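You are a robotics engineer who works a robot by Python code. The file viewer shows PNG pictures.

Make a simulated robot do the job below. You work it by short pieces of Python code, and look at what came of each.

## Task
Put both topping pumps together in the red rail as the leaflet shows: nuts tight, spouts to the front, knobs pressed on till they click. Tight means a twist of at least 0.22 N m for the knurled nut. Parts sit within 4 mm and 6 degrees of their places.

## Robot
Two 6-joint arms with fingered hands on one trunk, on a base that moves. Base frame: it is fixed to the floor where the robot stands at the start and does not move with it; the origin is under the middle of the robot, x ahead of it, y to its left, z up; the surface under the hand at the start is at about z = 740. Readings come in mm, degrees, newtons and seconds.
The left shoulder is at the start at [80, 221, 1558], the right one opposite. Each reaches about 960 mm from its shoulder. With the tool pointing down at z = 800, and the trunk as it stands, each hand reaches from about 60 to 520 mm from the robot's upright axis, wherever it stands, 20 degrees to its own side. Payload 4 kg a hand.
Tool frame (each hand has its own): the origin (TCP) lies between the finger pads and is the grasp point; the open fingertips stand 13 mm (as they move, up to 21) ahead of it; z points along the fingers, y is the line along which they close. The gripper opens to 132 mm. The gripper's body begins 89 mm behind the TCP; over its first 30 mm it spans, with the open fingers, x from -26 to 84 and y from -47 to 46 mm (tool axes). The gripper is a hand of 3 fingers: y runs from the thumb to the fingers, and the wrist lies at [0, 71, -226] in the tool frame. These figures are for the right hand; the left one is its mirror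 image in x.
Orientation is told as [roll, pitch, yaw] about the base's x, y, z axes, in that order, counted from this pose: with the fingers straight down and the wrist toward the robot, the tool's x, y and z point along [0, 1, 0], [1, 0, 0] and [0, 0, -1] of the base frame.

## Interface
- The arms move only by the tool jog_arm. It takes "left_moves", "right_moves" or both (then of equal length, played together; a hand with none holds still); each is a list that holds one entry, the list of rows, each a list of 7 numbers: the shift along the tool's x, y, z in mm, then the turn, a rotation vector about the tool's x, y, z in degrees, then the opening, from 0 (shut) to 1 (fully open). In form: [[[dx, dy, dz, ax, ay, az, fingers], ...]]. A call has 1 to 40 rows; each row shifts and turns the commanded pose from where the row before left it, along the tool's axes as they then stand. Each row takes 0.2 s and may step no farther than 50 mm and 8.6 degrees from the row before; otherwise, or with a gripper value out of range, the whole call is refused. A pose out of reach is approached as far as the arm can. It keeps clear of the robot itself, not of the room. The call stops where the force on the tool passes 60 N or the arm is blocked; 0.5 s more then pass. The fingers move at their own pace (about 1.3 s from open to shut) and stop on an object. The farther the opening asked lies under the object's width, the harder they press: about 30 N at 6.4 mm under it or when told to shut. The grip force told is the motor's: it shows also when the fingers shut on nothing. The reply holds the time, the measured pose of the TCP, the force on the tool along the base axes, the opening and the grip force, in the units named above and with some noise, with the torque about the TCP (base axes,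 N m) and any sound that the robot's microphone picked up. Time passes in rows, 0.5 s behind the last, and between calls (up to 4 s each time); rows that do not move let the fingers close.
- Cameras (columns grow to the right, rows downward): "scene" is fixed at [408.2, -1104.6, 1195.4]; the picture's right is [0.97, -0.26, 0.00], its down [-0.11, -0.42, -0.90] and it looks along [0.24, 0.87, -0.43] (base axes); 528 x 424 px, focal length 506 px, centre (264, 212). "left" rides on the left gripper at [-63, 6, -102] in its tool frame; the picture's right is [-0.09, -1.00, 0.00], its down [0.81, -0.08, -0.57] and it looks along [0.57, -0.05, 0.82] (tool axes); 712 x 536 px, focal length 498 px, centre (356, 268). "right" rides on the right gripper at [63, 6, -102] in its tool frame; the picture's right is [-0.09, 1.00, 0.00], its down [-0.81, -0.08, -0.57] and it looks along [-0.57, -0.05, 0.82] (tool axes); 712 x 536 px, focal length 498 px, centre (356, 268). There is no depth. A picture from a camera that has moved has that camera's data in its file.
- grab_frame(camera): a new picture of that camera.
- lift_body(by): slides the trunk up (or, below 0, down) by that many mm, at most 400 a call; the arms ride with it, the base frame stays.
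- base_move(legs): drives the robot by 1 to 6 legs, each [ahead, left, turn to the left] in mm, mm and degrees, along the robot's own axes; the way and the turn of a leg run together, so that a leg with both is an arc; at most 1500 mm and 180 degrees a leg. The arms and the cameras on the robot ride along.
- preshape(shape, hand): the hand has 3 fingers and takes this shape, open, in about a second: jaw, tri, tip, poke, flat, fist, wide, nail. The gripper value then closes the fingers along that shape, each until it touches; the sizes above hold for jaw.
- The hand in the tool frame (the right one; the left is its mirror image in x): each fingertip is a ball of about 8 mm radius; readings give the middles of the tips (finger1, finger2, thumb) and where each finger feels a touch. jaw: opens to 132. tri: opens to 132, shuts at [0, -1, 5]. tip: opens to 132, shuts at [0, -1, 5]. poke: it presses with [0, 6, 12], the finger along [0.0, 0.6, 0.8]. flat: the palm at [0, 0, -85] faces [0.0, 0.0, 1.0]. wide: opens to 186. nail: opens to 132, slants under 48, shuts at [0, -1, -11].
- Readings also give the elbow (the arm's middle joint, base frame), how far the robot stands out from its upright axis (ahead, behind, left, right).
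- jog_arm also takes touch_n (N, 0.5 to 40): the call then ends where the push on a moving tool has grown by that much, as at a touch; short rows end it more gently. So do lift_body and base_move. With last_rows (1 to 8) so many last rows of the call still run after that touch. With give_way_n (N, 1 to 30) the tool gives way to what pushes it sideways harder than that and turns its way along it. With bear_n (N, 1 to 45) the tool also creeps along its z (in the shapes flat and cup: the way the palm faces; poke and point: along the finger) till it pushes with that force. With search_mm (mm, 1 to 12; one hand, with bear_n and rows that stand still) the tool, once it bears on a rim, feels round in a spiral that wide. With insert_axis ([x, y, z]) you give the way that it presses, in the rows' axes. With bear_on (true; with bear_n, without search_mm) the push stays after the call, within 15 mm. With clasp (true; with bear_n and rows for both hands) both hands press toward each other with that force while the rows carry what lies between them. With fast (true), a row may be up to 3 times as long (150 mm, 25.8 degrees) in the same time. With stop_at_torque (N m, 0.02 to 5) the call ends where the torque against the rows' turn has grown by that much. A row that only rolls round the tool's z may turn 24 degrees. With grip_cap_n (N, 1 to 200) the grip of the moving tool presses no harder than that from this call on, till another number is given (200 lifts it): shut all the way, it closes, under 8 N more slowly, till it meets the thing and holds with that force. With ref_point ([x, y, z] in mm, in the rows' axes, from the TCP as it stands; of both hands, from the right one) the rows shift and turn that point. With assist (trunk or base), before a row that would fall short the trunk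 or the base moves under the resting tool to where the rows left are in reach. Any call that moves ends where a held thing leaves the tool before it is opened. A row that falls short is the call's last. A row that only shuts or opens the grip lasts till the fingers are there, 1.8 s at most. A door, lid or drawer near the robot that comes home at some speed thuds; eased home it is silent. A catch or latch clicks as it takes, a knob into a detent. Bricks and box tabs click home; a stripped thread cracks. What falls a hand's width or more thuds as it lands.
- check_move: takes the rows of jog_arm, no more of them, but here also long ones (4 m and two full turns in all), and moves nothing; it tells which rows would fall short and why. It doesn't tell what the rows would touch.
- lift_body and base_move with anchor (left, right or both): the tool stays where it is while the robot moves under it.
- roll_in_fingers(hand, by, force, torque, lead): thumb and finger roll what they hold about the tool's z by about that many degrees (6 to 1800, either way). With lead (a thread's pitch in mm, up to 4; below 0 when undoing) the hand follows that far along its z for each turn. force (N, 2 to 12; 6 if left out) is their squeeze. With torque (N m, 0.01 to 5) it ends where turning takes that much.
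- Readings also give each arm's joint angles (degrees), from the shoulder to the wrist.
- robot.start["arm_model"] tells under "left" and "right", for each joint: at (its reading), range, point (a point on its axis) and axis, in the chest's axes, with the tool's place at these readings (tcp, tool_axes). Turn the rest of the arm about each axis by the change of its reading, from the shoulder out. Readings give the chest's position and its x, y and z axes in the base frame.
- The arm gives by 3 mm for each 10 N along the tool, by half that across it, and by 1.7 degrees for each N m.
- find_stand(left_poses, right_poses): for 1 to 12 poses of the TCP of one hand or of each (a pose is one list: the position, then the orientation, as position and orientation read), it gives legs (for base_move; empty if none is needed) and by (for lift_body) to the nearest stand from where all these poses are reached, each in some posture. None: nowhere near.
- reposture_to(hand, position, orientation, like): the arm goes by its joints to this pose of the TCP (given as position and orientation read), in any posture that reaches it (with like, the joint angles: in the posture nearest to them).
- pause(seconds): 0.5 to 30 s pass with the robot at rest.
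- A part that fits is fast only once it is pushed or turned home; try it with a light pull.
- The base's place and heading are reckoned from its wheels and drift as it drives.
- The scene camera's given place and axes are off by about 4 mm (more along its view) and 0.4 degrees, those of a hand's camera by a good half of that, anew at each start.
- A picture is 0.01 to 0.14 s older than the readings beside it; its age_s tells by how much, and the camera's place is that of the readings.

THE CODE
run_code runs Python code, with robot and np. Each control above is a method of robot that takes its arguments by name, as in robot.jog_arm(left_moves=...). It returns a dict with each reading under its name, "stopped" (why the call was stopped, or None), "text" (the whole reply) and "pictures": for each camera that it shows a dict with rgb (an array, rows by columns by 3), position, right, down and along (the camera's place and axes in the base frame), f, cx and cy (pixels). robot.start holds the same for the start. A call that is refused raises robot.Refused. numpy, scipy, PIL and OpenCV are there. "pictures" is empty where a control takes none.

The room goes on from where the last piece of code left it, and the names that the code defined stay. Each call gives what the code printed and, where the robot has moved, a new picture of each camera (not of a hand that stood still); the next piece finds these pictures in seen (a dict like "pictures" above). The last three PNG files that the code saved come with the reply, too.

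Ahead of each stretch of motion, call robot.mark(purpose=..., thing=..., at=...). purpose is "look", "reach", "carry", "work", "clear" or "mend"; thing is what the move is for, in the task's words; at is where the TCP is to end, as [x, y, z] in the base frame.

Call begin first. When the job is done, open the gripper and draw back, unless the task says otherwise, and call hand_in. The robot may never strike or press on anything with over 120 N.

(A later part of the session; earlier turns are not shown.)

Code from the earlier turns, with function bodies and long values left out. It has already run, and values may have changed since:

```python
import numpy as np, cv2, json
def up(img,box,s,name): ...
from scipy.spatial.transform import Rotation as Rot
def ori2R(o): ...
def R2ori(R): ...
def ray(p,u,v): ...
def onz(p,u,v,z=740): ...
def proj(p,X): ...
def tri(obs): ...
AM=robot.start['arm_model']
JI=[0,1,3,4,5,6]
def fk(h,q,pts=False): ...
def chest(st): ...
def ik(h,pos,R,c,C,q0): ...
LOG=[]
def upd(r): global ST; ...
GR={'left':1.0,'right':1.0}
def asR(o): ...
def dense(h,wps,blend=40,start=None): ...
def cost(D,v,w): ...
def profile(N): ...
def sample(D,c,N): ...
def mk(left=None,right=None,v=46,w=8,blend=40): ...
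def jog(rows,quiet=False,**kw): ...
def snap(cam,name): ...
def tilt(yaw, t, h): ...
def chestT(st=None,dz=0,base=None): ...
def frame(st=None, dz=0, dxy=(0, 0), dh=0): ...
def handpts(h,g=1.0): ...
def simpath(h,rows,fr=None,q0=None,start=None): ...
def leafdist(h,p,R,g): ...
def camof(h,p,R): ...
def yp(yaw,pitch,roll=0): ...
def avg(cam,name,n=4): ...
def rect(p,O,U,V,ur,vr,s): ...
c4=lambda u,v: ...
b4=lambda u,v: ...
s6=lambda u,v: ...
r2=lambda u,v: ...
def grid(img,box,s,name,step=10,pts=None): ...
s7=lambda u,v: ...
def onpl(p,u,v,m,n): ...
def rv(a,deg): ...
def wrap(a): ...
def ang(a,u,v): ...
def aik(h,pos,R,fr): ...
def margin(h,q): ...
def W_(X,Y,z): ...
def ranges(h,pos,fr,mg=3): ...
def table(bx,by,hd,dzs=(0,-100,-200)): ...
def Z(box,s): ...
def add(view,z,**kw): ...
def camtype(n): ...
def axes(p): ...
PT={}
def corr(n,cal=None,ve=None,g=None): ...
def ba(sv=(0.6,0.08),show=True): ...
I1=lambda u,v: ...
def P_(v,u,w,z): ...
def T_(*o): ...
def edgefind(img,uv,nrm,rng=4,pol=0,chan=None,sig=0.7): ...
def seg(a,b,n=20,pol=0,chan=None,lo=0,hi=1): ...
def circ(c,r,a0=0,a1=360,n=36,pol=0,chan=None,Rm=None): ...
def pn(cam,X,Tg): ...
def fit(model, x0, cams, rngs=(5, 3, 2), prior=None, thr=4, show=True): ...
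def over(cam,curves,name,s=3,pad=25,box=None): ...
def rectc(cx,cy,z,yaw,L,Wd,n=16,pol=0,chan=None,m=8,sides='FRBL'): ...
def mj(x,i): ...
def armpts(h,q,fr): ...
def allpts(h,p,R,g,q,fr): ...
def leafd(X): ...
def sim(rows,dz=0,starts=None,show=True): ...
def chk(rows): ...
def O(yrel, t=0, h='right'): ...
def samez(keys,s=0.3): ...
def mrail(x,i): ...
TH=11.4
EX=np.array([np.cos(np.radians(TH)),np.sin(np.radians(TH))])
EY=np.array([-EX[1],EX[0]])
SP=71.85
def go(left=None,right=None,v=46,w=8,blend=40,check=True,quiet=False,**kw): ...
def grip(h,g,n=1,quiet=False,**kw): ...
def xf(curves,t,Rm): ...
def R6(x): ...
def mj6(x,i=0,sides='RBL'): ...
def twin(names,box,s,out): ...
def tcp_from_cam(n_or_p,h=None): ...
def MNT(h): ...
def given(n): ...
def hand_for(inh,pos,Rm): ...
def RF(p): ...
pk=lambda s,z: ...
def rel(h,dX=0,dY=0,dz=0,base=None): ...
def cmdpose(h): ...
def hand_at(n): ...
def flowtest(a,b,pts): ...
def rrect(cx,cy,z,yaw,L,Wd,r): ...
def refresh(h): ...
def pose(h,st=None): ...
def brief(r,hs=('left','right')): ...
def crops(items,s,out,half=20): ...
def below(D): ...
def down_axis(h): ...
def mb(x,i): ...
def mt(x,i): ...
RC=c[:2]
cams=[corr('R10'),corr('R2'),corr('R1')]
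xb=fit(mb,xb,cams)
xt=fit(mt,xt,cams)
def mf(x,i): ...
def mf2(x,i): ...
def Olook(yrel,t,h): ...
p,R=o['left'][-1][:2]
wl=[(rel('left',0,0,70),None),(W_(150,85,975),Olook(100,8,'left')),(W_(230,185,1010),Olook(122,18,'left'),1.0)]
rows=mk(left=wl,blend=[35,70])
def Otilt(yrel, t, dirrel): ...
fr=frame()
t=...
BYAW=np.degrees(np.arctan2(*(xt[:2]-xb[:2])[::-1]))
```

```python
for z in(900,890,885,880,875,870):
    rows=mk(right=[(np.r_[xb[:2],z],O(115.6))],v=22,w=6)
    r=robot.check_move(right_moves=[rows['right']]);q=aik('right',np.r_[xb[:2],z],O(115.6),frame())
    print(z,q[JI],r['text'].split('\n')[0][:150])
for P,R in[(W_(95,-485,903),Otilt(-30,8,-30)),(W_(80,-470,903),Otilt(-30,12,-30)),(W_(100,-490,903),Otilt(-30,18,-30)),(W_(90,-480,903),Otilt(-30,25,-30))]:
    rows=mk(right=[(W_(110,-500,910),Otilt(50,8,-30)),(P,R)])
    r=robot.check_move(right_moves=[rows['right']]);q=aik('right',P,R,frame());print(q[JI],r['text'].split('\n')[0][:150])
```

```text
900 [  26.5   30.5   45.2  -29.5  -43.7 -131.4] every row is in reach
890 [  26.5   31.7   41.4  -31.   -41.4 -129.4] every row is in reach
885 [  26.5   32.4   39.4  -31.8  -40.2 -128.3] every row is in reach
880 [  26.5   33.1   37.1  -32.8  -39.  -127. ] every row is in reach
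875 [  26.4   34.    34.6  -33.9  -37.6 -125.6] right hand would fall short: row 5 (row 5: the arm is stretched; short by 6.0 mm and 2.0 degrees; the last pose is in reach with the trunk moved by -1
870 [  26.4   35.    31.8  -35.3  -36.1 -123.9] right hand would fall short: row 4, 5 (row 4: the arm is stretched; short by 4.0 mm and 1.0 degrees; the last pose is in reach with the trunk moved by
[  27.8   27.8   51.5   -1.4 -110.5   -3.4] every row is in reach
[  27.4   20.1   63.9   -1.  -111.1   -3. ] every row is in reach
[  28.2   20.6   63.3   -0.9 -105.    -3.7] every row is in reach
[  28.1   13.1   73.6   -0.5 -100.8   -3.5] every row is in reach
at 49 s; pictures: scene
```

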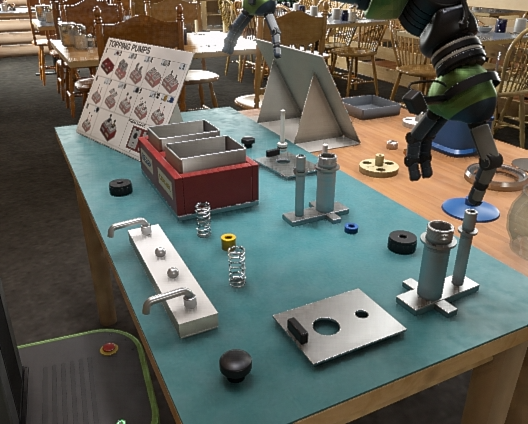

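```python
def margin(h,q):
    if q is None: return -99
    rg=np.array(AM[h]['range']);rg[3,0]=35.5;return np.minimum(q-rg[:,0],rg[:,1]-q)[JI].min()
def best(h,P,ys,t=0,d=0):
    out=[]
    for y in ys:
        ok=[dz for dz in range(20,-420,-10) if margin(h,aik(h,P,Otilt(y,t,d),frame(dz=dz)))>=3]
        out.append(f'{y}:'+(f'{ok[0]}..{ok[-1]}' if ok else '-'))
    return '  '.join(out)
for h,n,P,ys in[('right','bodyR',W_(172,-562,863),(92,102,115,125)),('right','body2',W_(190,-240,863),(-90,-110,-130,-150)),('right','pR1000',W_(20,-SP,1003),(-70,-90,-110,-130,-150,130,150)),('right','pL1000',W_(20,SP,1003),(-70,-90,-110,-130)),('right','pR885',W_(20,-SP,885),(-50,-70,-90,-130,110,130)),
 ('right','ball',W_(-155,-320,778),(-90,-130,90,130)),('right','spring',W_(-68,-390,795),(-90,-130,90)),('right','plR',W_(250,-140,845),(-90,-110,-130,-150)),('left','plL',W_(306,157,845),(90,110,130,150)),('left','pL1000',W_(20,SP,1003),(70,90,110,130,150,180,-150)),
 ('right','lidR',W_(11,-557,750),(90,-90)),('right','pR960',W_(0,-SP,960),(90,-90)),('left','lidL',W_(254,30,750),(-172,8,98,-82)),('right','lidL',W_(254,30,750),(188,8,98,-82)),('left','pL960',W_(0,SP,960),(90,-90,180,0)),('right','pL960',W_(0,SP,960),(90,-90,180,0)),
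 ('right','nutR',W_(241,-419,758),(-130,-150,130,150)),('left','nutL',W_(-165,41,758),(90,50,130)),('right','blue',W_(197,-326,750),(-110,-130,-150)),('left','knobL',W_(230,217,768),(110,130,150)),('right','knobR',W_(-160,-604,768),(-90,-130,90))]:
    print(h,n,best(h,P,ys))
```

```text
right bodyR 92:-50..-410  102:-40..-410  115:-30..-410  125:-20..-410
right body2 -90:0..-210  -110:20..-310  -130:20..-390  -150:20..-410
right pR1000 -70:20..-40  -90:20..-130  -110:20..-200  -130:20..-230  -150:20..20  130:20..-120  150:20..-190
right pL1000 -70:20..-150  -90:20..-220  -110:20..-260  -130:20..-90
right pR885 -50:20..-70  -70:20..-160  -90:20..-250  -130:20..-350  110:20..-140  130:20..-230
right ball -90:20..-110  -130:20..-270  90:20..-300  130:20..-280
right spring -90:20..-90  -130:20..-250  90:20..-380
right plR -90:-80..-330  -110:-50..-410  -130:-20..-410  -150:-10..-410
left plL 90:-100..-350  110:-60..-410  130:-40..-410  150:-20..-410
left pL1000 70:20..-60  90:20..-150  110:20..-200  130:20..-200  150:-  180:20..-210  -150:20..-160
right lidR 90:-30..-410  -90:-130..-160
right pR960 90:-  -90:20..-180
left lidL -172:-100..-410  8:-  98:-130..-410  -82:-230..-270
right lidL 188:-150..-410  8:-  98:-300..-380  -82:-230..-410
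left pL960 90:20..-190  -90:-  180:20..-220  0:-
right pL960 90:-  -90:20..-260  180:20..-280  0:-
right nutR -130:-180..-410  -150:-150..-410  130:-120..-410  150:-110..-320
left nutL 90:20..-320  50:20..-340  130:20..-310
right blue -110:-120..-390  -130:-90..-410  -150:-70..-410
left knobL 110:-60..-410  130:-40..-410  150:-30..-410
right knobR -90:-70..-90  -130:-40..-160  90:20..-410
at 49 s; pictures: none, as the robot has not moved
```

```python
robot.mark(purpose='reach',thing='pump body',at=[815,-554.5,863])
r=upd(robot.lift_body(by=-70));brief(r);print(r['trunk travel left (down, up)'])
R11=avg('right','R11',2);L9=avg('left','L9',3)
cams=[corr('R11')]
def mbody(x,i=0):
    c=[circ([0,0,0],15.5,pol=1),circ([0,0,0],17.55,-100,100,n=20,pol=-1),circ([60.25,0,8.4],5.8,pol=1,n=24),circ([60.25,0,8.4],8.6,pol=-1,n=24)]
    return xf(c,x[:3],R6(x))
x11=fit(mbody,[*xb[:3],0,0,BYAW],cams,rngs=(12,6,3,2),prior=[3,3,1,.1,.1,1]);t,R=hand_at('R11');print(R.T@(x11[:3]-t))
over(cams[0],mbody(x11,0),'a.png',3)
```

```text
t 51.0 stopped: None
  left [725.4 189.1 936.4] rail [230.9 185.1 936.4] [ 18.3   0.1 133.2] F [0.0, -0.1, -0.1] T [-0.01, -0.02, -0.01] w 130.7 gf 0.1 q [11, 25, 71, 43, -89, 124]
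  right [ 811.3 -554.7  865.1] rail [ 168.1 -561.   865.1] [ -0.   -0.1 103.5] F [-0.6, 0.6, -0.9] T [-0.05, -0.03, 0.02] w 78.9 gf 0.1 q [24, 32, 49, -38, -62, -109]
[-741.0, 99.0]
fit [ 814.91 -554.12  867.23    0.02    0.07   14.35] n 100 med 0.36
[-3.7 -0.3 -2.1]
at 51 s; pictures: scene, right, left, a.png
```

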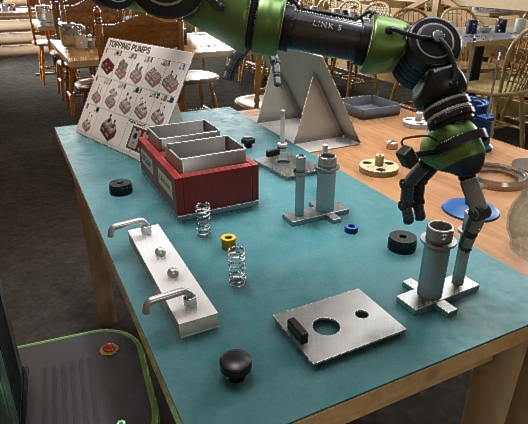

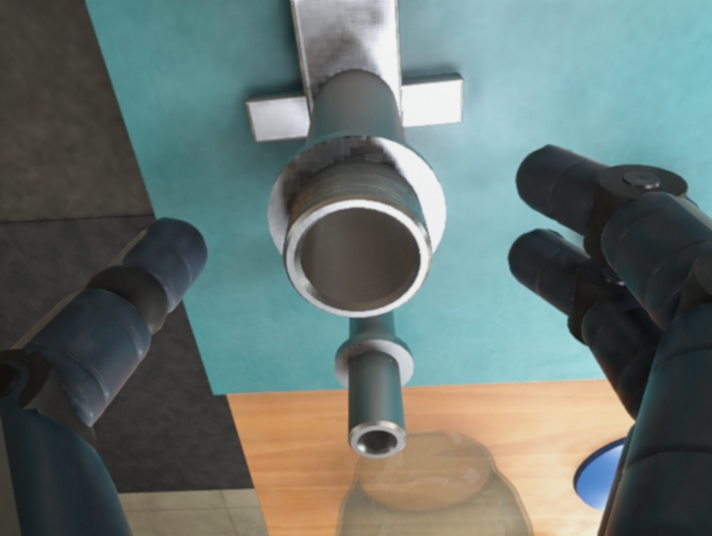

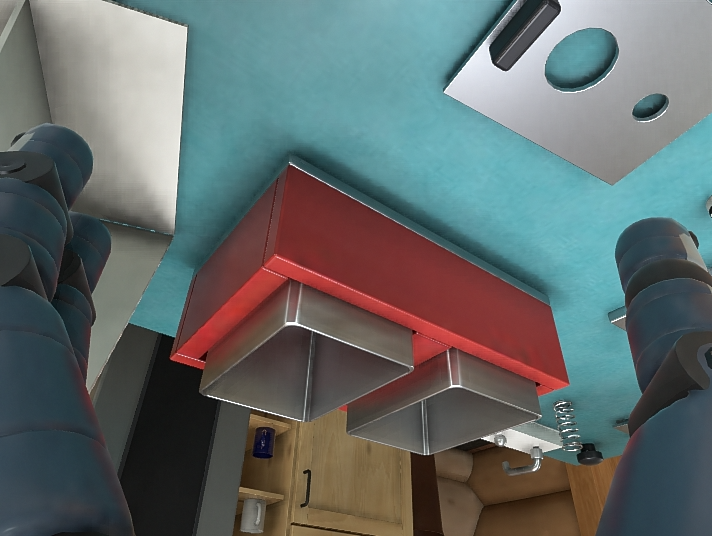

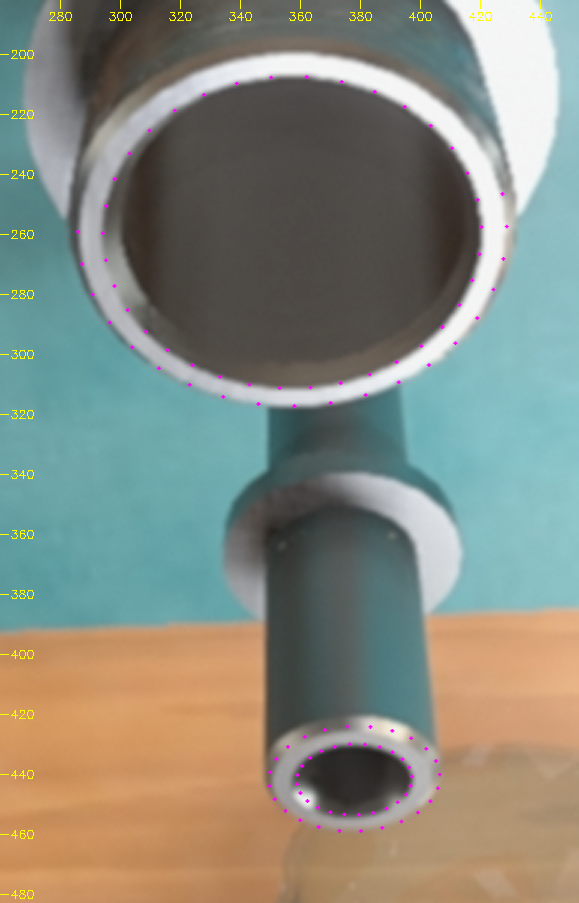

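```python
def footc(d):
    zf,x0,w,tx0,tx1,tw=d
    P=lambda x,y:[x,y,zf]
    return [seg(P(x0,-w),P(tx0,-w),8,-1,None,.45,.92),seg(P(tx0,w),P(x0,w),8,-1,None,.08,.55),
            seg(P(tx0,-w),P(tx0,-tw),8,-1,None,.15,.9),seg(P(tx0,-tw),P(tx1,-tw),8,-1,None,.15,.85),seg(P(tx1,-tw),P(tx1,-w),8,-1,None,.1,.75),
            seg(P(tx1,w),P(tx1,tw),8,-1,None,.25,.9),seg(P(tx1,tw),P(tx0,tw),8,-1,None,.15,.85),seg(P(tx0,tw),P(tx0,w),8,-1,None,.1,.85)]
Rb=rv([0,0,1],BYAW)
for k in['ft1','ft2','ft3b','tab1','tab1n','tab2','tab2b']: print(k,Rb.T@(PT[k]-xb[:3]),end='; ')
FD=fit(lambda d,i:xf(footc(d),x11[:3],R6(x11)),[-118,-47,20.5,-9.5,9.5,47],[corr('R11')],rngs=(5,3,2),prior=[.3,.1,1,1,1,1])
def mbody2(x,i=0): return mbody(x)+xf(footc(FD),x[:3],R6(x))
x11=fit(mbody2,x11,[corr('R11')],prior=[3,3,1,1,1,1])
over(corr('R11'),mbody2(x11),'a.png',2.5)
p,R=pose('right')
r=go(right=[(np.r_[x11[:2],862.8]-R[:,1]*1.0,O(BYAW+90-TH),0.42)],v=3,check=False)
r=grip('right',0.1)
R12=avg('right','R12',2)
x12=fit(mbody2,x11,[corr('R12')],rngs=(10,5,3,2),prior=[3,3,1,1,1,1]);t,R=hand_at('R12');BIN=(R.T@(x12[:3]-t),R.T@R6(x12));print(BIN[0])
```

```text
ft1 [ -46.5   20.3 -117.3]; ft2 [ -46.6  -21.1 -116.6]; ft3b [  87.1   19.9 -117. ]; tab1 [   9.1  -46.8 -117.2]; tab1n [  -9.4  -47.6 -117.5]; tab2 [  -9.1   46.9 -118.1]; tab2b [   9.5   46.4 -117.9]; fit [-117.92  -47.     19.83   -8.4     9.54   46.14] n 69 med 0.51
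fit [ 814.88 -554.11  867.27   -0.05    0.06   14.16] n 161 med 0.32
t 51.9 stopped: None
  right [ 816.1 -555.6  863.2] rail [ 172.6 -562.9  863.2] [  0.1  -0.1 104.1] F [-0.2, -0.4, 0.6] T [-0.05, -0.01, -0.02] w 50.2 gf 0.0 q [24, 33, 46, -38, -61, -109]
t 53.2 stopped: None
  right [ 816.  -555.8  862.9] rail [ 172.4 -563.   862.9] [  0.1  -0.2 104. ] F [0.4, -0.1, 0.0] T [0.07, 0.02, -0.03] w 29.7 gf 21.2 q [24, 34, 46, -38, -61, -109]
  > right_touch: [[9.0, 18.7, 5.5], [-9.1, 17.5, 4.7], [0.2, -15.3, 2.7]]
  tips [[12.4, 22.9, 4.6], [-12.4, 21.9, 4.4], [-0.4, -21.4, 3.1]]
fit [ 814.49 -553.47  868.28   -0.26    0.15   13.91] n 164 med 0.31
[ 0.9  2.6 -5.4]
at 53 s; pictures: scene, right, a.png
```

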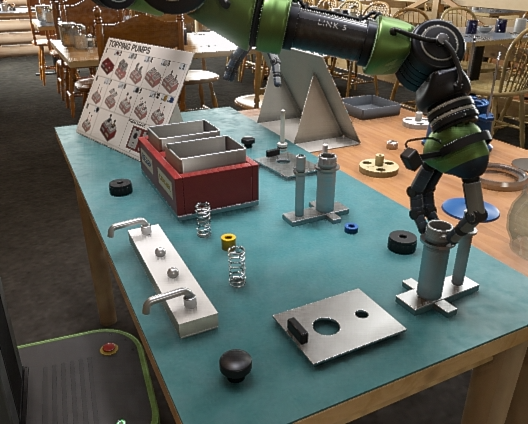

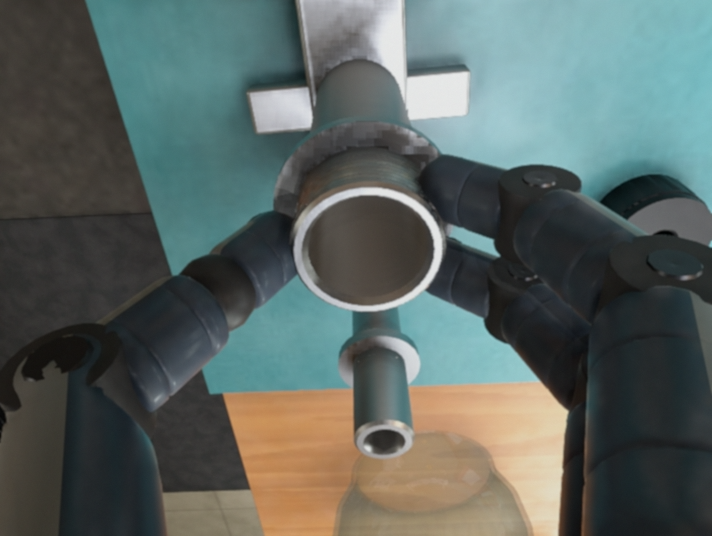

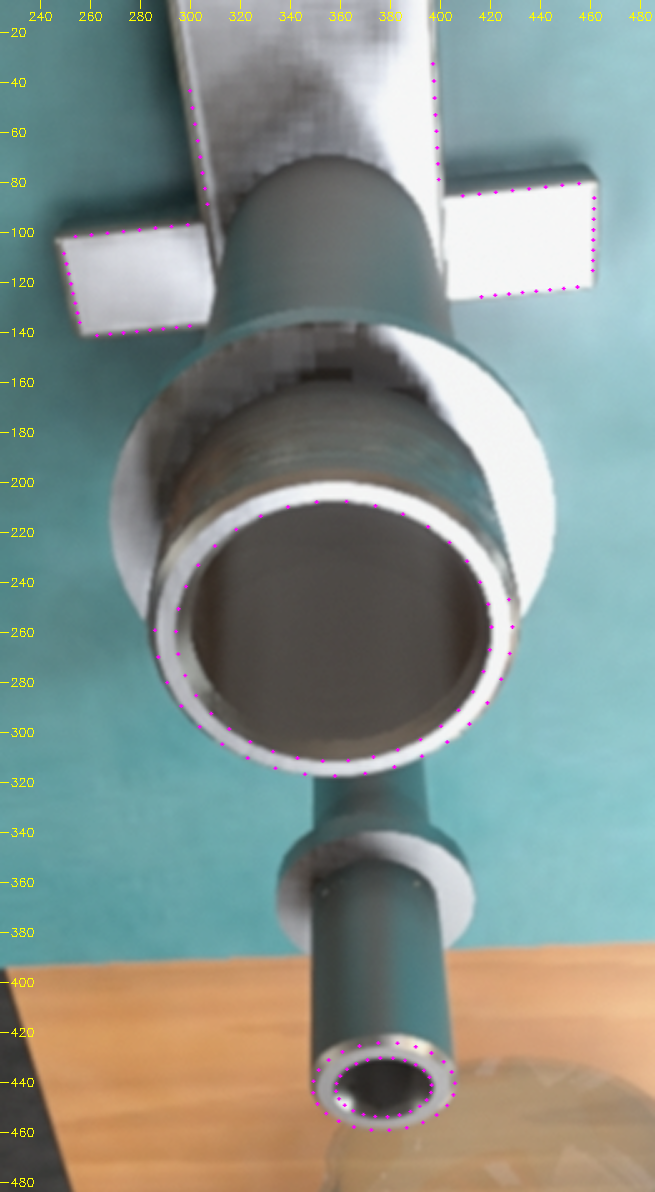

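```python
fr=frame()
for t in(10,16):
  for z in(900,):
    for P in[(150,-520),(130,-500),(110,-480),(130,-450)]:
        print(t,z,P,[round(margin('right',aik('right',W_(*P,z),Otilt(y,t,-30),fr))) for y in(60,30,0,-30,-50,-70,-90)])
BODYP=np.array([[x,y,z] for x,y in[(-47,-20),(-47,20),(87,-20),(87,20),(-9,47),(9,47),(-9,-47),(9,-47),(40,20),(40,-20)] for z in(-127,-117)]+[[60,0,z] for z in(-80,-40,8)]+[[0,0,z] for z in(-80,-40)])
# obstacles in the rail frame: name -> (X0,X1,Y0,Y1,top)
OB={'rail':(-89,89,-145,145,834),'jarR':(-72,72,-124,-20,865),'jarL':(-72,72,20,124,865),'body2':(115,216,-266,-214,876),'foot2':(104,240,-288,-192,750),'plR':(236,264,-154,-126,851),'plL':(292,320,143,171,851),
'nutR':(215,267,-445,-393,764),'spr1':(-81,-55,-403,-376,801),'spr2':(-75,-45,-240,-205,801),'lidR':(-64,87,-613,-502,750),'lidRh':(-64,-48,-580,-535,767),'yel':(-50,-26,-292,-267,762),'blue':(185,209,-338,-314,751),'block':(-195,-135,-490,-180,800),'knobL':(209,251,196,238,772),'lidL':(188,320,-52,110,767),'table':(-300,500,-900,900,740)}
def obd(X,skip=()):
    Q=np.c_[(X[:,:2]-RC)@EX,(X[:,:2]-RC)@EY,X[:,2]];r=X[:,3] if X.shape[1]>3 else 0;out={}
    for k,(a,b,c,d,t) in OB.items():
        if k in skip: continue
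        out[k]=(np.sqrt(np.maximum(0,np.maximum(a-Q[:,0],Q[:,0]-b))**2+np.maximum(0,np.maximum(c-Q[:,1],Q[:,1]-d))**2+np.maximum(0,Q[:,2]-t)**2)-r).min()
    k=min(out,key=out.get);return k,round(out[k])
def held(o,inh,P,skip=()): print([obd(p+(inh[0]+P@inh[1].T)@R.T,skip) for p,R,q,_ in o])
tp,tR=hand_for(BIN,W_(20,SP,865+127+8),rv([0,0,1],TH+180));print(RF(tp),R2ori(tR))
wr=[(rel('right',0,0,32),None),(W_(150,-525,903),Otilt(45,8,-30)),(W_(125,-495,903),Otilt(-10,17,-30)),(W_(105,-465,908),Otilt(-55,15,-30)),(W_(55,-380,960),Otilt(-90,5,-30)),(W_(20,-250,1012),tR),(W_(20,-20,1008),tR),(tp,tR)]
rows=mk(right=wr,v=40,w=7.5,blend=[15,30,30,30,60,60,40]);o=sim(rows);ok=chk(rows);held(o['right'],BIN,BODYP)
```

```text
10 900 (150, -520) [30, 15, 5, 2, 2, 6, 12]
10 900 (130, -500) [27, 12, 1, -3, -2, 2, 9]
10 900 (110, -480) [25, 9, -2, -6, -5, 0, 7]
10 900 (130, -450) [23, 7, -3, -6, -4, 1, 9]
16 900 (150, -520) [33, 17, 7, 3, 4, 8, 14]
16 900 (130, -500) [31, 15, 4, 0, 1, 5, 12]
16 900 (110, -480) [29, 13, 1, -3, -2, 3, 11]
16 900 (130, -450) [26, 11, 1, -3, -1, 5, 13]
[ 19.1  74.4 994.6] [ -0.1  -0.5 -78.5]
right margin [15, 20, 21, 22, 23, 23, 24, 20, 17, 13, 10, 7, 5, 3, 1, 0, -1, -3, -3, -4, -3, -4, -6, -6, -6, -5, -5, -6, -6, -5, -2, 1, 6, 10, 13, 17, 21, 23, 25] jump 10 leaflet 126 end q [-38.   6. 109.  32. -90. 129.]
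arm-arm 86
39 rows: right hand would fall short: row 18, 19, 20, 21, 22, 23, 24, 25, 26, 27, 28, 29, 30, 31 (row 18: joint 5 at its end (1 is at the shoulder); short by 4.0 mm and 4.0 degrees; another posture of the arm reaches the last pose; with assist the robot looks for a place from which the rows are in reach)
right fingertips at the last pose, as now bent (base frame): [[552.0, 18.0, 986.0], [528.0, 14.0, 986.0], [531.0, 59.0, 987.0]]
[('table', 19), ('table', 32), ('table', 33), ('table', 34), ('table', 34), ('table', 35), ('table', 35), ('table', 35), ('table', 34), ('table', 34), ('table', 34), ('table', 35), ('table', 35), ('table', 34), ('table', 34), ('lidR', 34), ('lidR', 33), ('lidR', 34), ('lidR', 32), ('lidR', 30), ('lidR', 30), ('lidR', 34), ('lidR', 50), ('table', 64), ('spr1', 52), ('spr1', 47), ('spr1', 50), ('body2', 43), ('body2', 36), ('body2', 45), ('jarR', 41), ('jarR', 24), ('jarR', 23), ('jarR', 23), ('jarR', 22), ('jarR', 19), ('jarL', 13), ('jarL', 10), ('jarL', 8)]
at 53 s; pictures: scene
```

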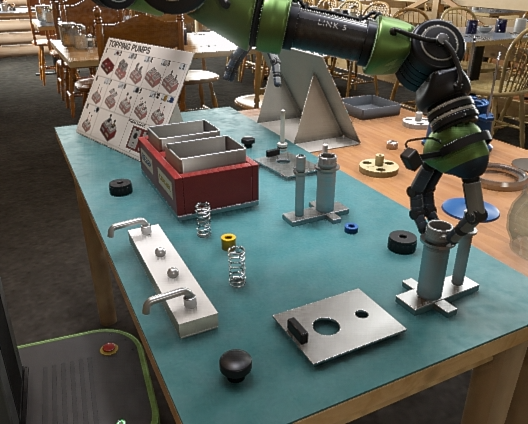

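```python
wr=[(rel('right',0,0,28),None),(W_(163,-538,893),Otilt(45,6,-30)),(W_(156,-526,895),Otilt(-15,14,-30)),(W_(146,-508,897),Otilt(-60,13,-30)),(W_(80,-405,935),Otilt(-97,12,-25)),(W_(40,-265,1010),Otilt(-100,13,-10)),(W_(20,-40,1008),tR),(tp,tR)]
rows=mk(right=wr,v=42,w=8,blend=[12,30,30,30,60,60,40]);o=sim(rows);ok=chk(rows);held(o['right'],BIN,BODYP)
```

```text
right margin [15, 18, 17, 16, 16, 15, 14, 13, 12, 12, 12, 11, 9, 7, 6, 4, 3, 3, 2, 2, 2, 1, 1, 2, 4, 6, 6, 6, 7, 9, 9, 10, 11, 12, 14, 17, 21, 23, 25] jump 10 leaflet 126 end q [-38.   6. 109.  32. -90. 129.]
arm-arm 86
39 rows: every row is in reach
right fingertips at the last pose, as now bent (base frame): [[552.0, 19.0, 986.0], [528.0, 15.0, 986.0], [531.0, 59.0, 987.0]]
[('table', 19), ('table', 27), ('table', 28), ('table', 28), ('table', 28), ('table', 27), ('table', 27), ('table', 27), ('table', 26), ('table', 26), ('table', 27), ('table', 27), ('table', 27), ('table', 26), ('table', 26), ('table', 26), ('table', 27), ('table', 27), ('lidR', 24), ('lidR', 19), ('lidR', 17), ('lidR', 22), ('lidR', 34), ('lidR', 42), ('table', 53), ('table', 64), ('body2', 60), ('body2', 28), ('body2', 21), ('body2', 21), ('body2', 27), ('jarR', 23), ('jarR', 15), ('jarR', 18), ('jarR', 20), ('jarR', 17), ('jarL', 13), ('jarL', 9), ('jarL', 8)]
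at 53 s; pictures: scene
```

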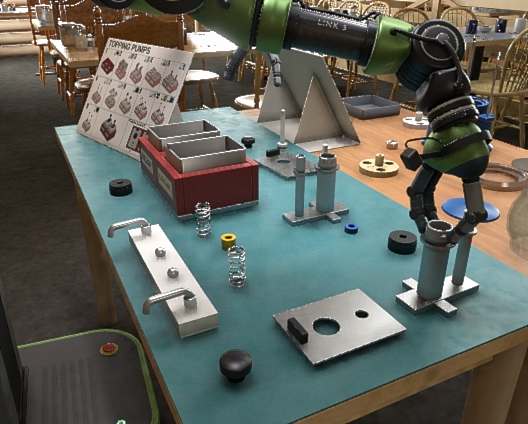

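```python
robot.mark(purpose='carry',thing='pump body',at=list(W_(19,SP,880)))
r=go(right=[(rel('right',0,0,28),None)],v=18)
def inhand(h,name,model,inh,prior=[3,3,2,2,2,2],rngs=(10,5,3,2),n=2,png=None):
    avg(h,name,n);t,R=hand_at(name)
    x=fit(model,np.r_[t+R@inh[0],Rot.from_matrix(R@inh[1]).as_euler('xyz',degrees=True)],[corr(name)],rngs=rngs,prior=prior)
    new=(R.T@(x[:3]-t),R.T@R6(x));print('in hand',new[0],'turned by',np.degrees(Rot.from_matrix(new[1]@inh[1].T).as_rotvec()))
    if png: over(corr(name),model(x,0),png,2.5)
    return x,new
x13,BIN=inhand('right','R13',mbody2,BIN,png='a.png')
```

```text
t 54.2 stopped: None
  right [ 815.2 -556.   890. ] rail [ 171.6 -563.1  890. ] [  0.2  -0.2 104. ] F [-0.3, 1.0, -3.0] T [0.02, -0.01, -0.01] w 29.6 gf 30.0 q [24, 32, 54, -36, -66, -113]
  > right_touch: [[8.6, 18.3, 4.6], [-9.5, 18.3, 5.2], [0.3, -14.5, 3.0]]
fit [ 814.02 -553.05  895.43   -2.18    3.39   13.78] n 164 med 0.35
in hand [ 0.4  3.2 -5.5] turned by [1.9 3.2 0.1]
at 54 s; pictures: scene, right, a.png
```

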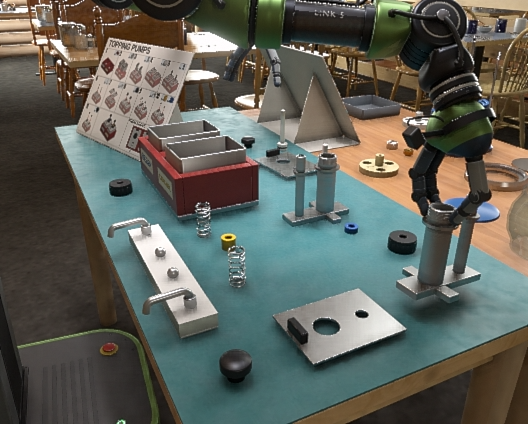

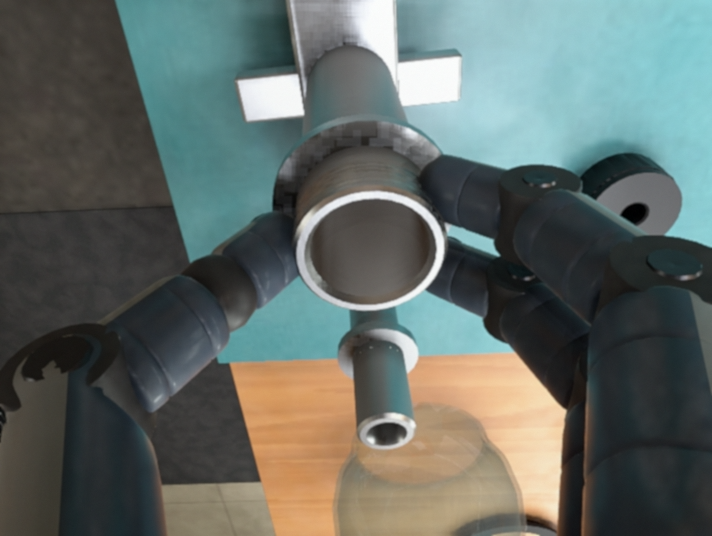

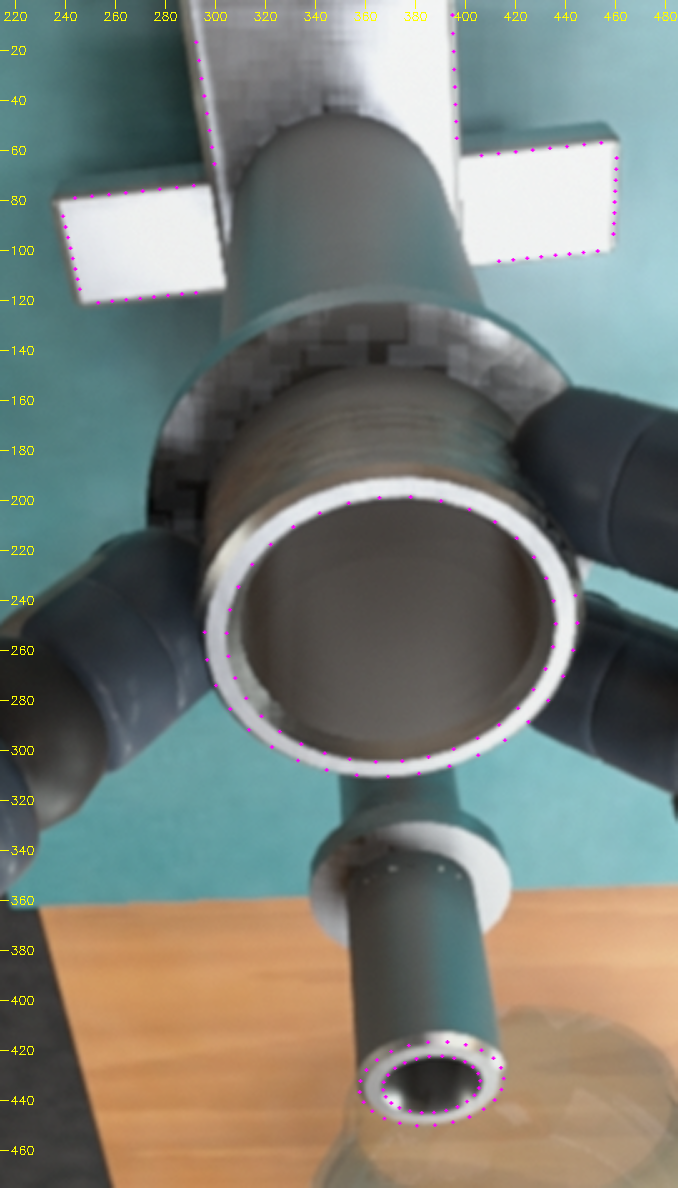

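```python
r=upd(robot.lift_body(by=40));brief(r,['right'])
x13,BIN=inhand('right','R14',mbody2,BIN)
tp,tR=hand_for(BIN,W_(20,SP,865+127+16),rv([0,0,1],TH+180));print(RF(tp),R2ori(tR))
wr=[(W_(163,-538,930),Otilt(45,6,-30)),(W_(156,-526,930),Otilt(-15,14,-30)),(W_(146,-508,932),Otilt(-60,13,-30)),(W_(75,-405,965),Otilt(-95,10,-25)),(W_(35,-270,1025),Otilt(-96,9,-10)),(W_(20,-40,1022),tR),(tp,tR)]
rows=mk(right=wr,v=42,w=8,blend=[30,30,30,60,60,40]);o=sim(rows);ok=chk(rows);held(o['right'],BIN,BODYP)
```

```text
t 55.5 stopped: None
  right [ 816.7 -554.8  931.2] rail [ 173.3 -562.2  931.2] [  0.2  -0.2 104. ] F [-0.1, -0.1, -2.7] T [0.02, 0.04, -0.01] w 29.6 gf 30.0 q [24, 31, 55, -36, -66, -113]
  > right_touch: [[9.2, 18.4, 5.5], [-9.1, 18.6, 5.2], [0.6, -15.1, 2.6]]
fit [ 815.6  -551.72  936.57   -2.3     3.66   13.88] n 164 med 0.33
in hand [ 0.3  3.2 -5.4] turned by [ 0.1  0.3 -0. ]
[  19.3   74.9 1002.5] [ -3.5  -2.5 -78.4]
right margin [18, 18, 17, 16, 16, 15, 14, 13, 12, 12, 12, 10, 8, 6, 5, 4, 3, 3, 3, 3, 2, 1, 1, 3, 4, 4, 3, 4, 6, 7, 9, 11, 12, 14, 18, 22, 25, 26] jump 10 leaflet 127 end q [-38.   7. 102.  32. -89. 129.]
arm-arm 93
38 rows: every row is in reach
right fingertips at the last pose, as now bent (base frame): [[552.0, 18.0, 995.0], [529.0, 14.0, 996.0], [532.0, 59.0, 995.0]]
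[('table', 64), ('table', 65), ('table', 66), ('lidR', 66), ('lidR', 66), ('lidR', 65), ('lidR', 66), ('table', 66), ('table', 66), ('table', 65), ('table', 64), ('table', 64), ('table', 63), ('table', 63), ('table', 63), ('table', 63), ('lidR', 60), ('lidR', 54), ('lidR', 50), ('lidR', 48), ('lidR', 50), ('lidR', 59), ('lidR', 68), ('table', 81), ('spr1', 81), ('body2', 58), ('body2', 31), ('body2', 32), ('body2', 38), ('body2', 40), ('jarR', 35), ('jarR', 30), ('jarR', 32), ('jarR', 34), ('jarR', 29), ('jarL', 23), ('jarL', 18), ('jarL', 16)]
at 55 s; pictures: scene, right, left
```

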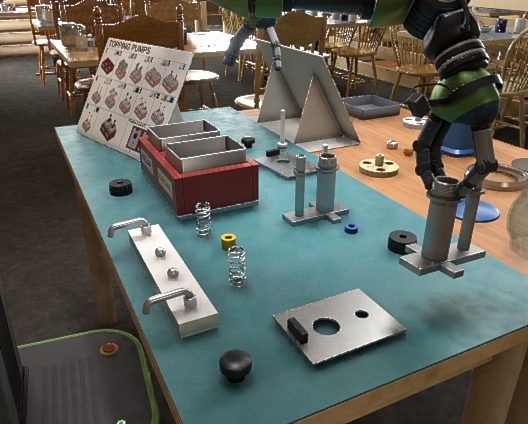

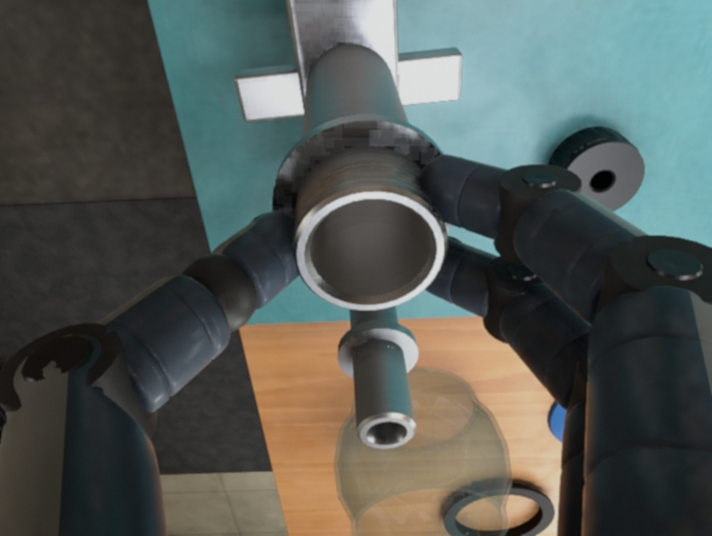

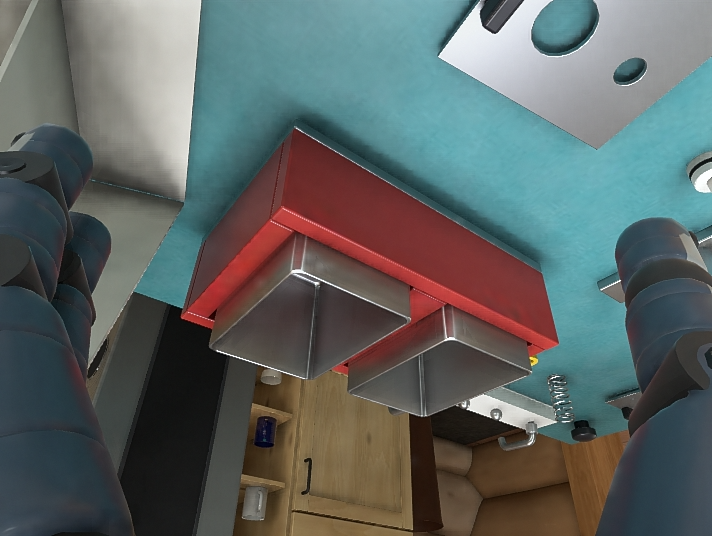

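```python
L10=avg('left','L10',3)
r=jog(rows)
x15,BIN=inhand('right','R15',mbody2,BIN,rngs=(14,8,4,2),prior=[3,3,2,4,4,4],png='a.png');print(RF(x15[:3]),RF(x15[:3]+R6(x15)@[20,0,-127]))
L11=avg('left','L11',3);S7=avg('scene','S7',4)
```

```text
t 56.9 stopped: stopped in row 6 (right hand): the held thing left the tool; the commanded pose is now the measured one
  right [ 808.7 -544.7  932.2] rail [ 167.5 -550.7  932.2] [-2.9 -0.2 82. ] F [0.6, 0.5, 0.5] T [0.02, 0.04, 0.03] w 8.6 gf 25.8 q [23, 32, 53, -40, -78, -91]
fit [ 806.04 -537.71  942.11   -3.51   -0.2   -11.53] n 30 med 0.53
in hand [  3.1   6.6 -10.1] turned by [ 1.4 -0.7  3.3]
[ 166.3 -543.3  942.1] [ 182.  -558.5  815.4]
at 57 s; pictures: scene, right, a.png
```

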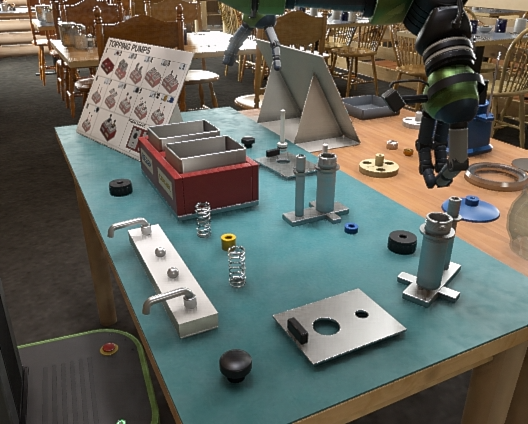

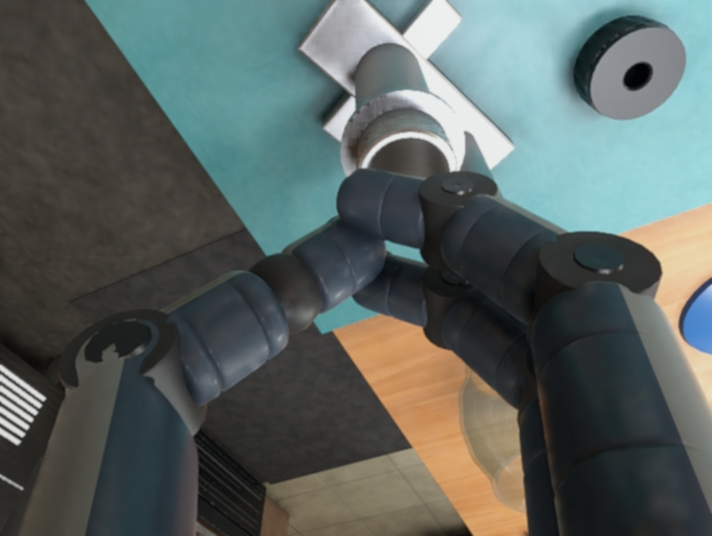

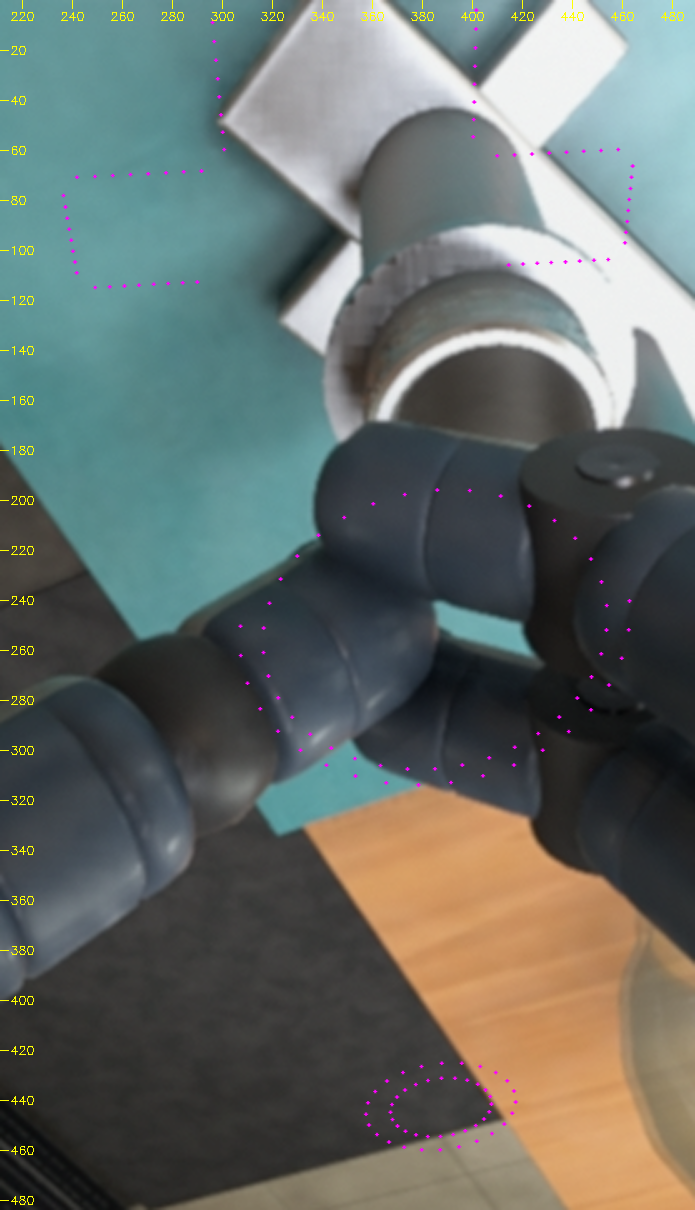

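```python
print(LOG[-1]['text'])
c15=corr('R15');zz=Z((215,0),2.5)
a=onz(c15,*zz(219,122),749.5);b=onz(c15,514,147,749.5);t1=onz(c15,*zz(628,45),749);t2=onz(c15,*zz(279,319),749)
print(a,b,t1,t2,np.linalg.norm(t1-t2))
yaw=np.degrees(np.arctan2(*(b-a)[1::-1]))-np.degrees(np.arctan2(40.5,134));Rb=rv([0,0,1],yaw);c0=a-Rb@[-47,-20.5,-117.5];print(yaw,c0)
def mbody3(x,i=0):
    P=lambda a,b:[a,b,-117.5]
    c=[circ([0,0,0],15.5,75,215,n=16,pol=1),seg(P(-47,20),P(-47,-20),10,-1,None,.35,.9),seg(P(-47,-20),P(-9,-20),8,-1,None,.1,.9),seg(P(87,20),P(12,20),14,-1,None,.05,.95),seg(P(9.3,20),P(9.3,46.5),8,-1,None,.15,.9),seg(P(-9,46.5),P(-9,20),8,-1,None,.4,.9)]
    return xf(c,x[:3],R6(x))
x16=fit(mbody3,[c0[0],c0[1],867.2,0,0,yaw],[c15],rngs=(8,4,2),prior=[5,5,.3,.1,.1,3]);print(RF(x16[:3]),x16[5]-TH)
over(c15,mbody3(x16),'a.png',3)
grid(S7['rgb'],(380,170,490,320),7,'b.png',10,np.concatenate([proj(corr('S1'),c[0]) for c in mbody2(x16)]))
c12=corr('R12');t,R=hand_at('R12')
for n,uv,x in[('thumb knuckle',(222,287),0),('thumb mid',(55,365),0),('f1 knuckle',(538,182),22),('f1 mid',(674,262),24)]: print(n,R.T@(onpl(c12,*uv,t+R[:,0]*x,R[:,0])-t))
```

```text
t: 56.9
left_position: [724.7, 188.5, 976.2]
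left_orientation: [18.2, 0.2, 133.1]
left_force: [0.6, -0.1, -0.4]
left_torque: [0.0, 0.01, 0.01]
left_grip_width: 130.7
left_gripper_force: 0.1
left_shape: jaw
left_fingertips: [[-12.4, 73.9, 5.5], [12.1, 73.6, 5.8], [0.1, -74.3, 3.7]]
left_joint angles: [11.0, 24.6, 0.0, 71.0, 43.3, -89.6, 124.4]
left_elbow: [378.2, 186.4, 1204.0]
right_position: [810.1, -543.2, 932.6]
right_orientation: [-3.0, -0.2, 81.7]
right_force: [0.6, 0.5, 0.5]
right_torque: [0.02, 0.04, 0.03]
right_grip_width: 8.6
right_gripper_force: 25.8
right_shape: jaw
right_fingertips: [[11.7, 4.8, 2.0], [-11.5, 5.3, 0.9], [0.1, -3.2, -1.6]]
right_joint angles: [22.9, 32.2, 0.0, 53.4, -39.5, -78.2, -91.4]
right_elbow: [466.3, -375.1, 1232.5]
right joints allow a turn about the tool's z of: [30.0, -70.0]
trunk travel left (down, up): [-781.0, 59.0]
robot x, y, heading: [141.2, -98.7, 5.9]
stands out: [711.0, 289.0, 384.0, 570.0]
chest position: [165.4, -95.3, 1529.2]
chest axes: [[0.9943, 0.1053, -0.0167], [-0.1053, 0.9944, 0.0005], [0.0166, 0.0013, 0.9999]]
stopped in row 6 (right hand): the held thing left the tool; the commanded pose is now the measured one
[ 803.3 -571.2  749.5] [ 886.9 -463.1  749.5] [ 808.6 -484.4  749. ] [ 848.8 -570.4  749. ] 94.93746261683029
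35.50700622527397 [ 829.7 -527.2  867. ]
fit [ 829.14 -529.48  865.56    0.04   -0.13   36.41] n 69 med 0.18
[ 190.5 -539.8  865.6] 25.00774752570456
thumb knuckle [  0.  -31.  -12.8]
thumb mid [  0.  -59.4 -34.4]
f1 knuckle [ 22.   36.2 -17. ]
f1 mid [ 24.   44.9 -47.7]
at 57 s; pictures: a.png, b.png
```

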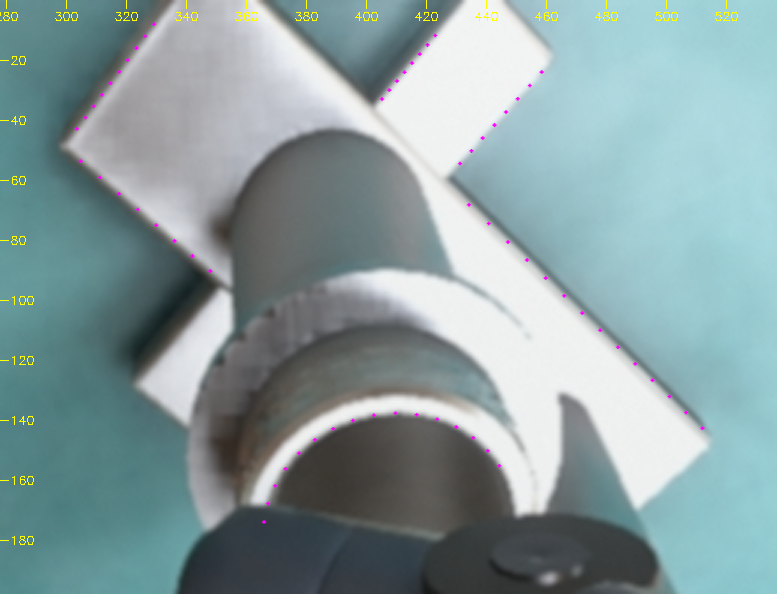

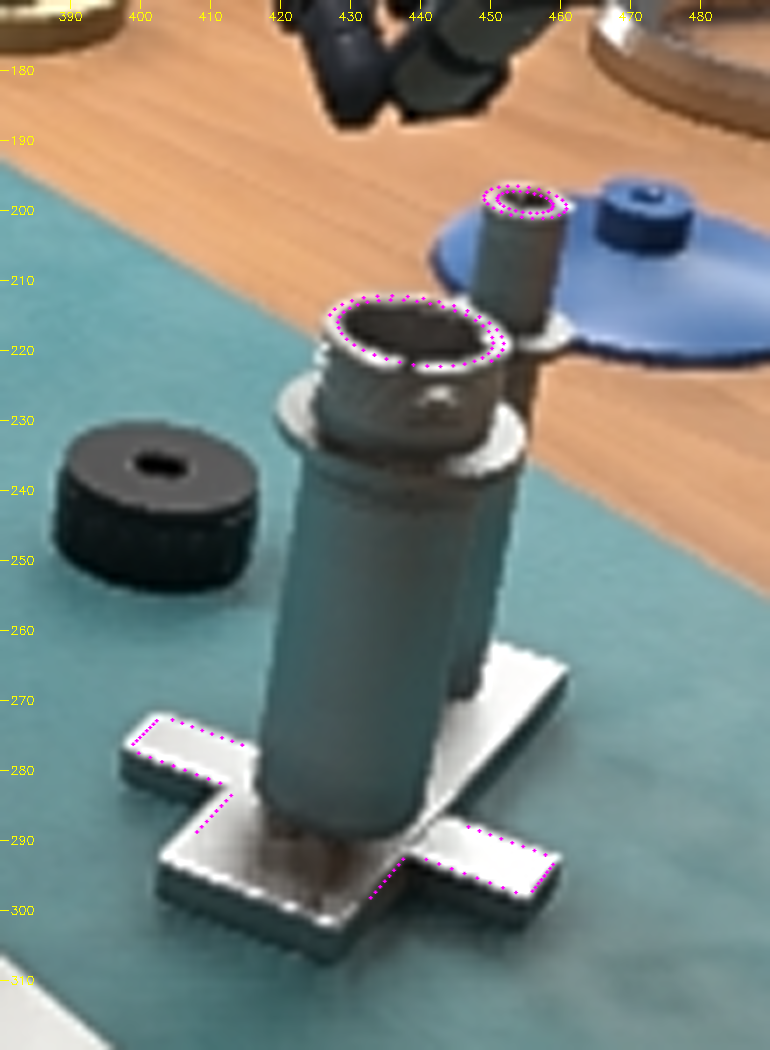

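```python
x16[:3]=[829.6,-528.8,867]
print(best('right',np.r_[x16[:2],859],(80,88,95)))
robot.mark(purpose='mend',thing='pump body',at=[829.6,-528.8,859])
GR['right']=0.5
r=go(right=[(np.r_[x16[:2],912],O(88),0.5)],v=20)
R16=avg('right','R16',2)
x16=fit(mbody2,x16,[corr('R16')],rngs=(10,6,3,2),prior=[3,3,1,.1,.1,2]);t,R=hand_at('R16');print(R.T@(x16[:3]-t))
over(corr('R16'),mbody2(x16),'a.png',2.5)
```

```text
80:-50..-410  88:-40..-410  95:-30..-410
t 58.4 stopped: None
  right [ 829.1 -528.4  912. ] rail [ 190.7 -538.8  912. ] [-0.2  0.2 99.5] F [-0.4, 0.4, -0.4] T [-0.01, -0.01, 0.0] w 65.6 gf 0.0 q [21, 35, 46, -40, -66, -102]
fit [ 827.79 -529.2   867.16   -0.02    0.08   35.92] n 155 med 0.29
[ 1.6 -0.3 44.9]
at 58 s; pictures: scene, right, a.png
```

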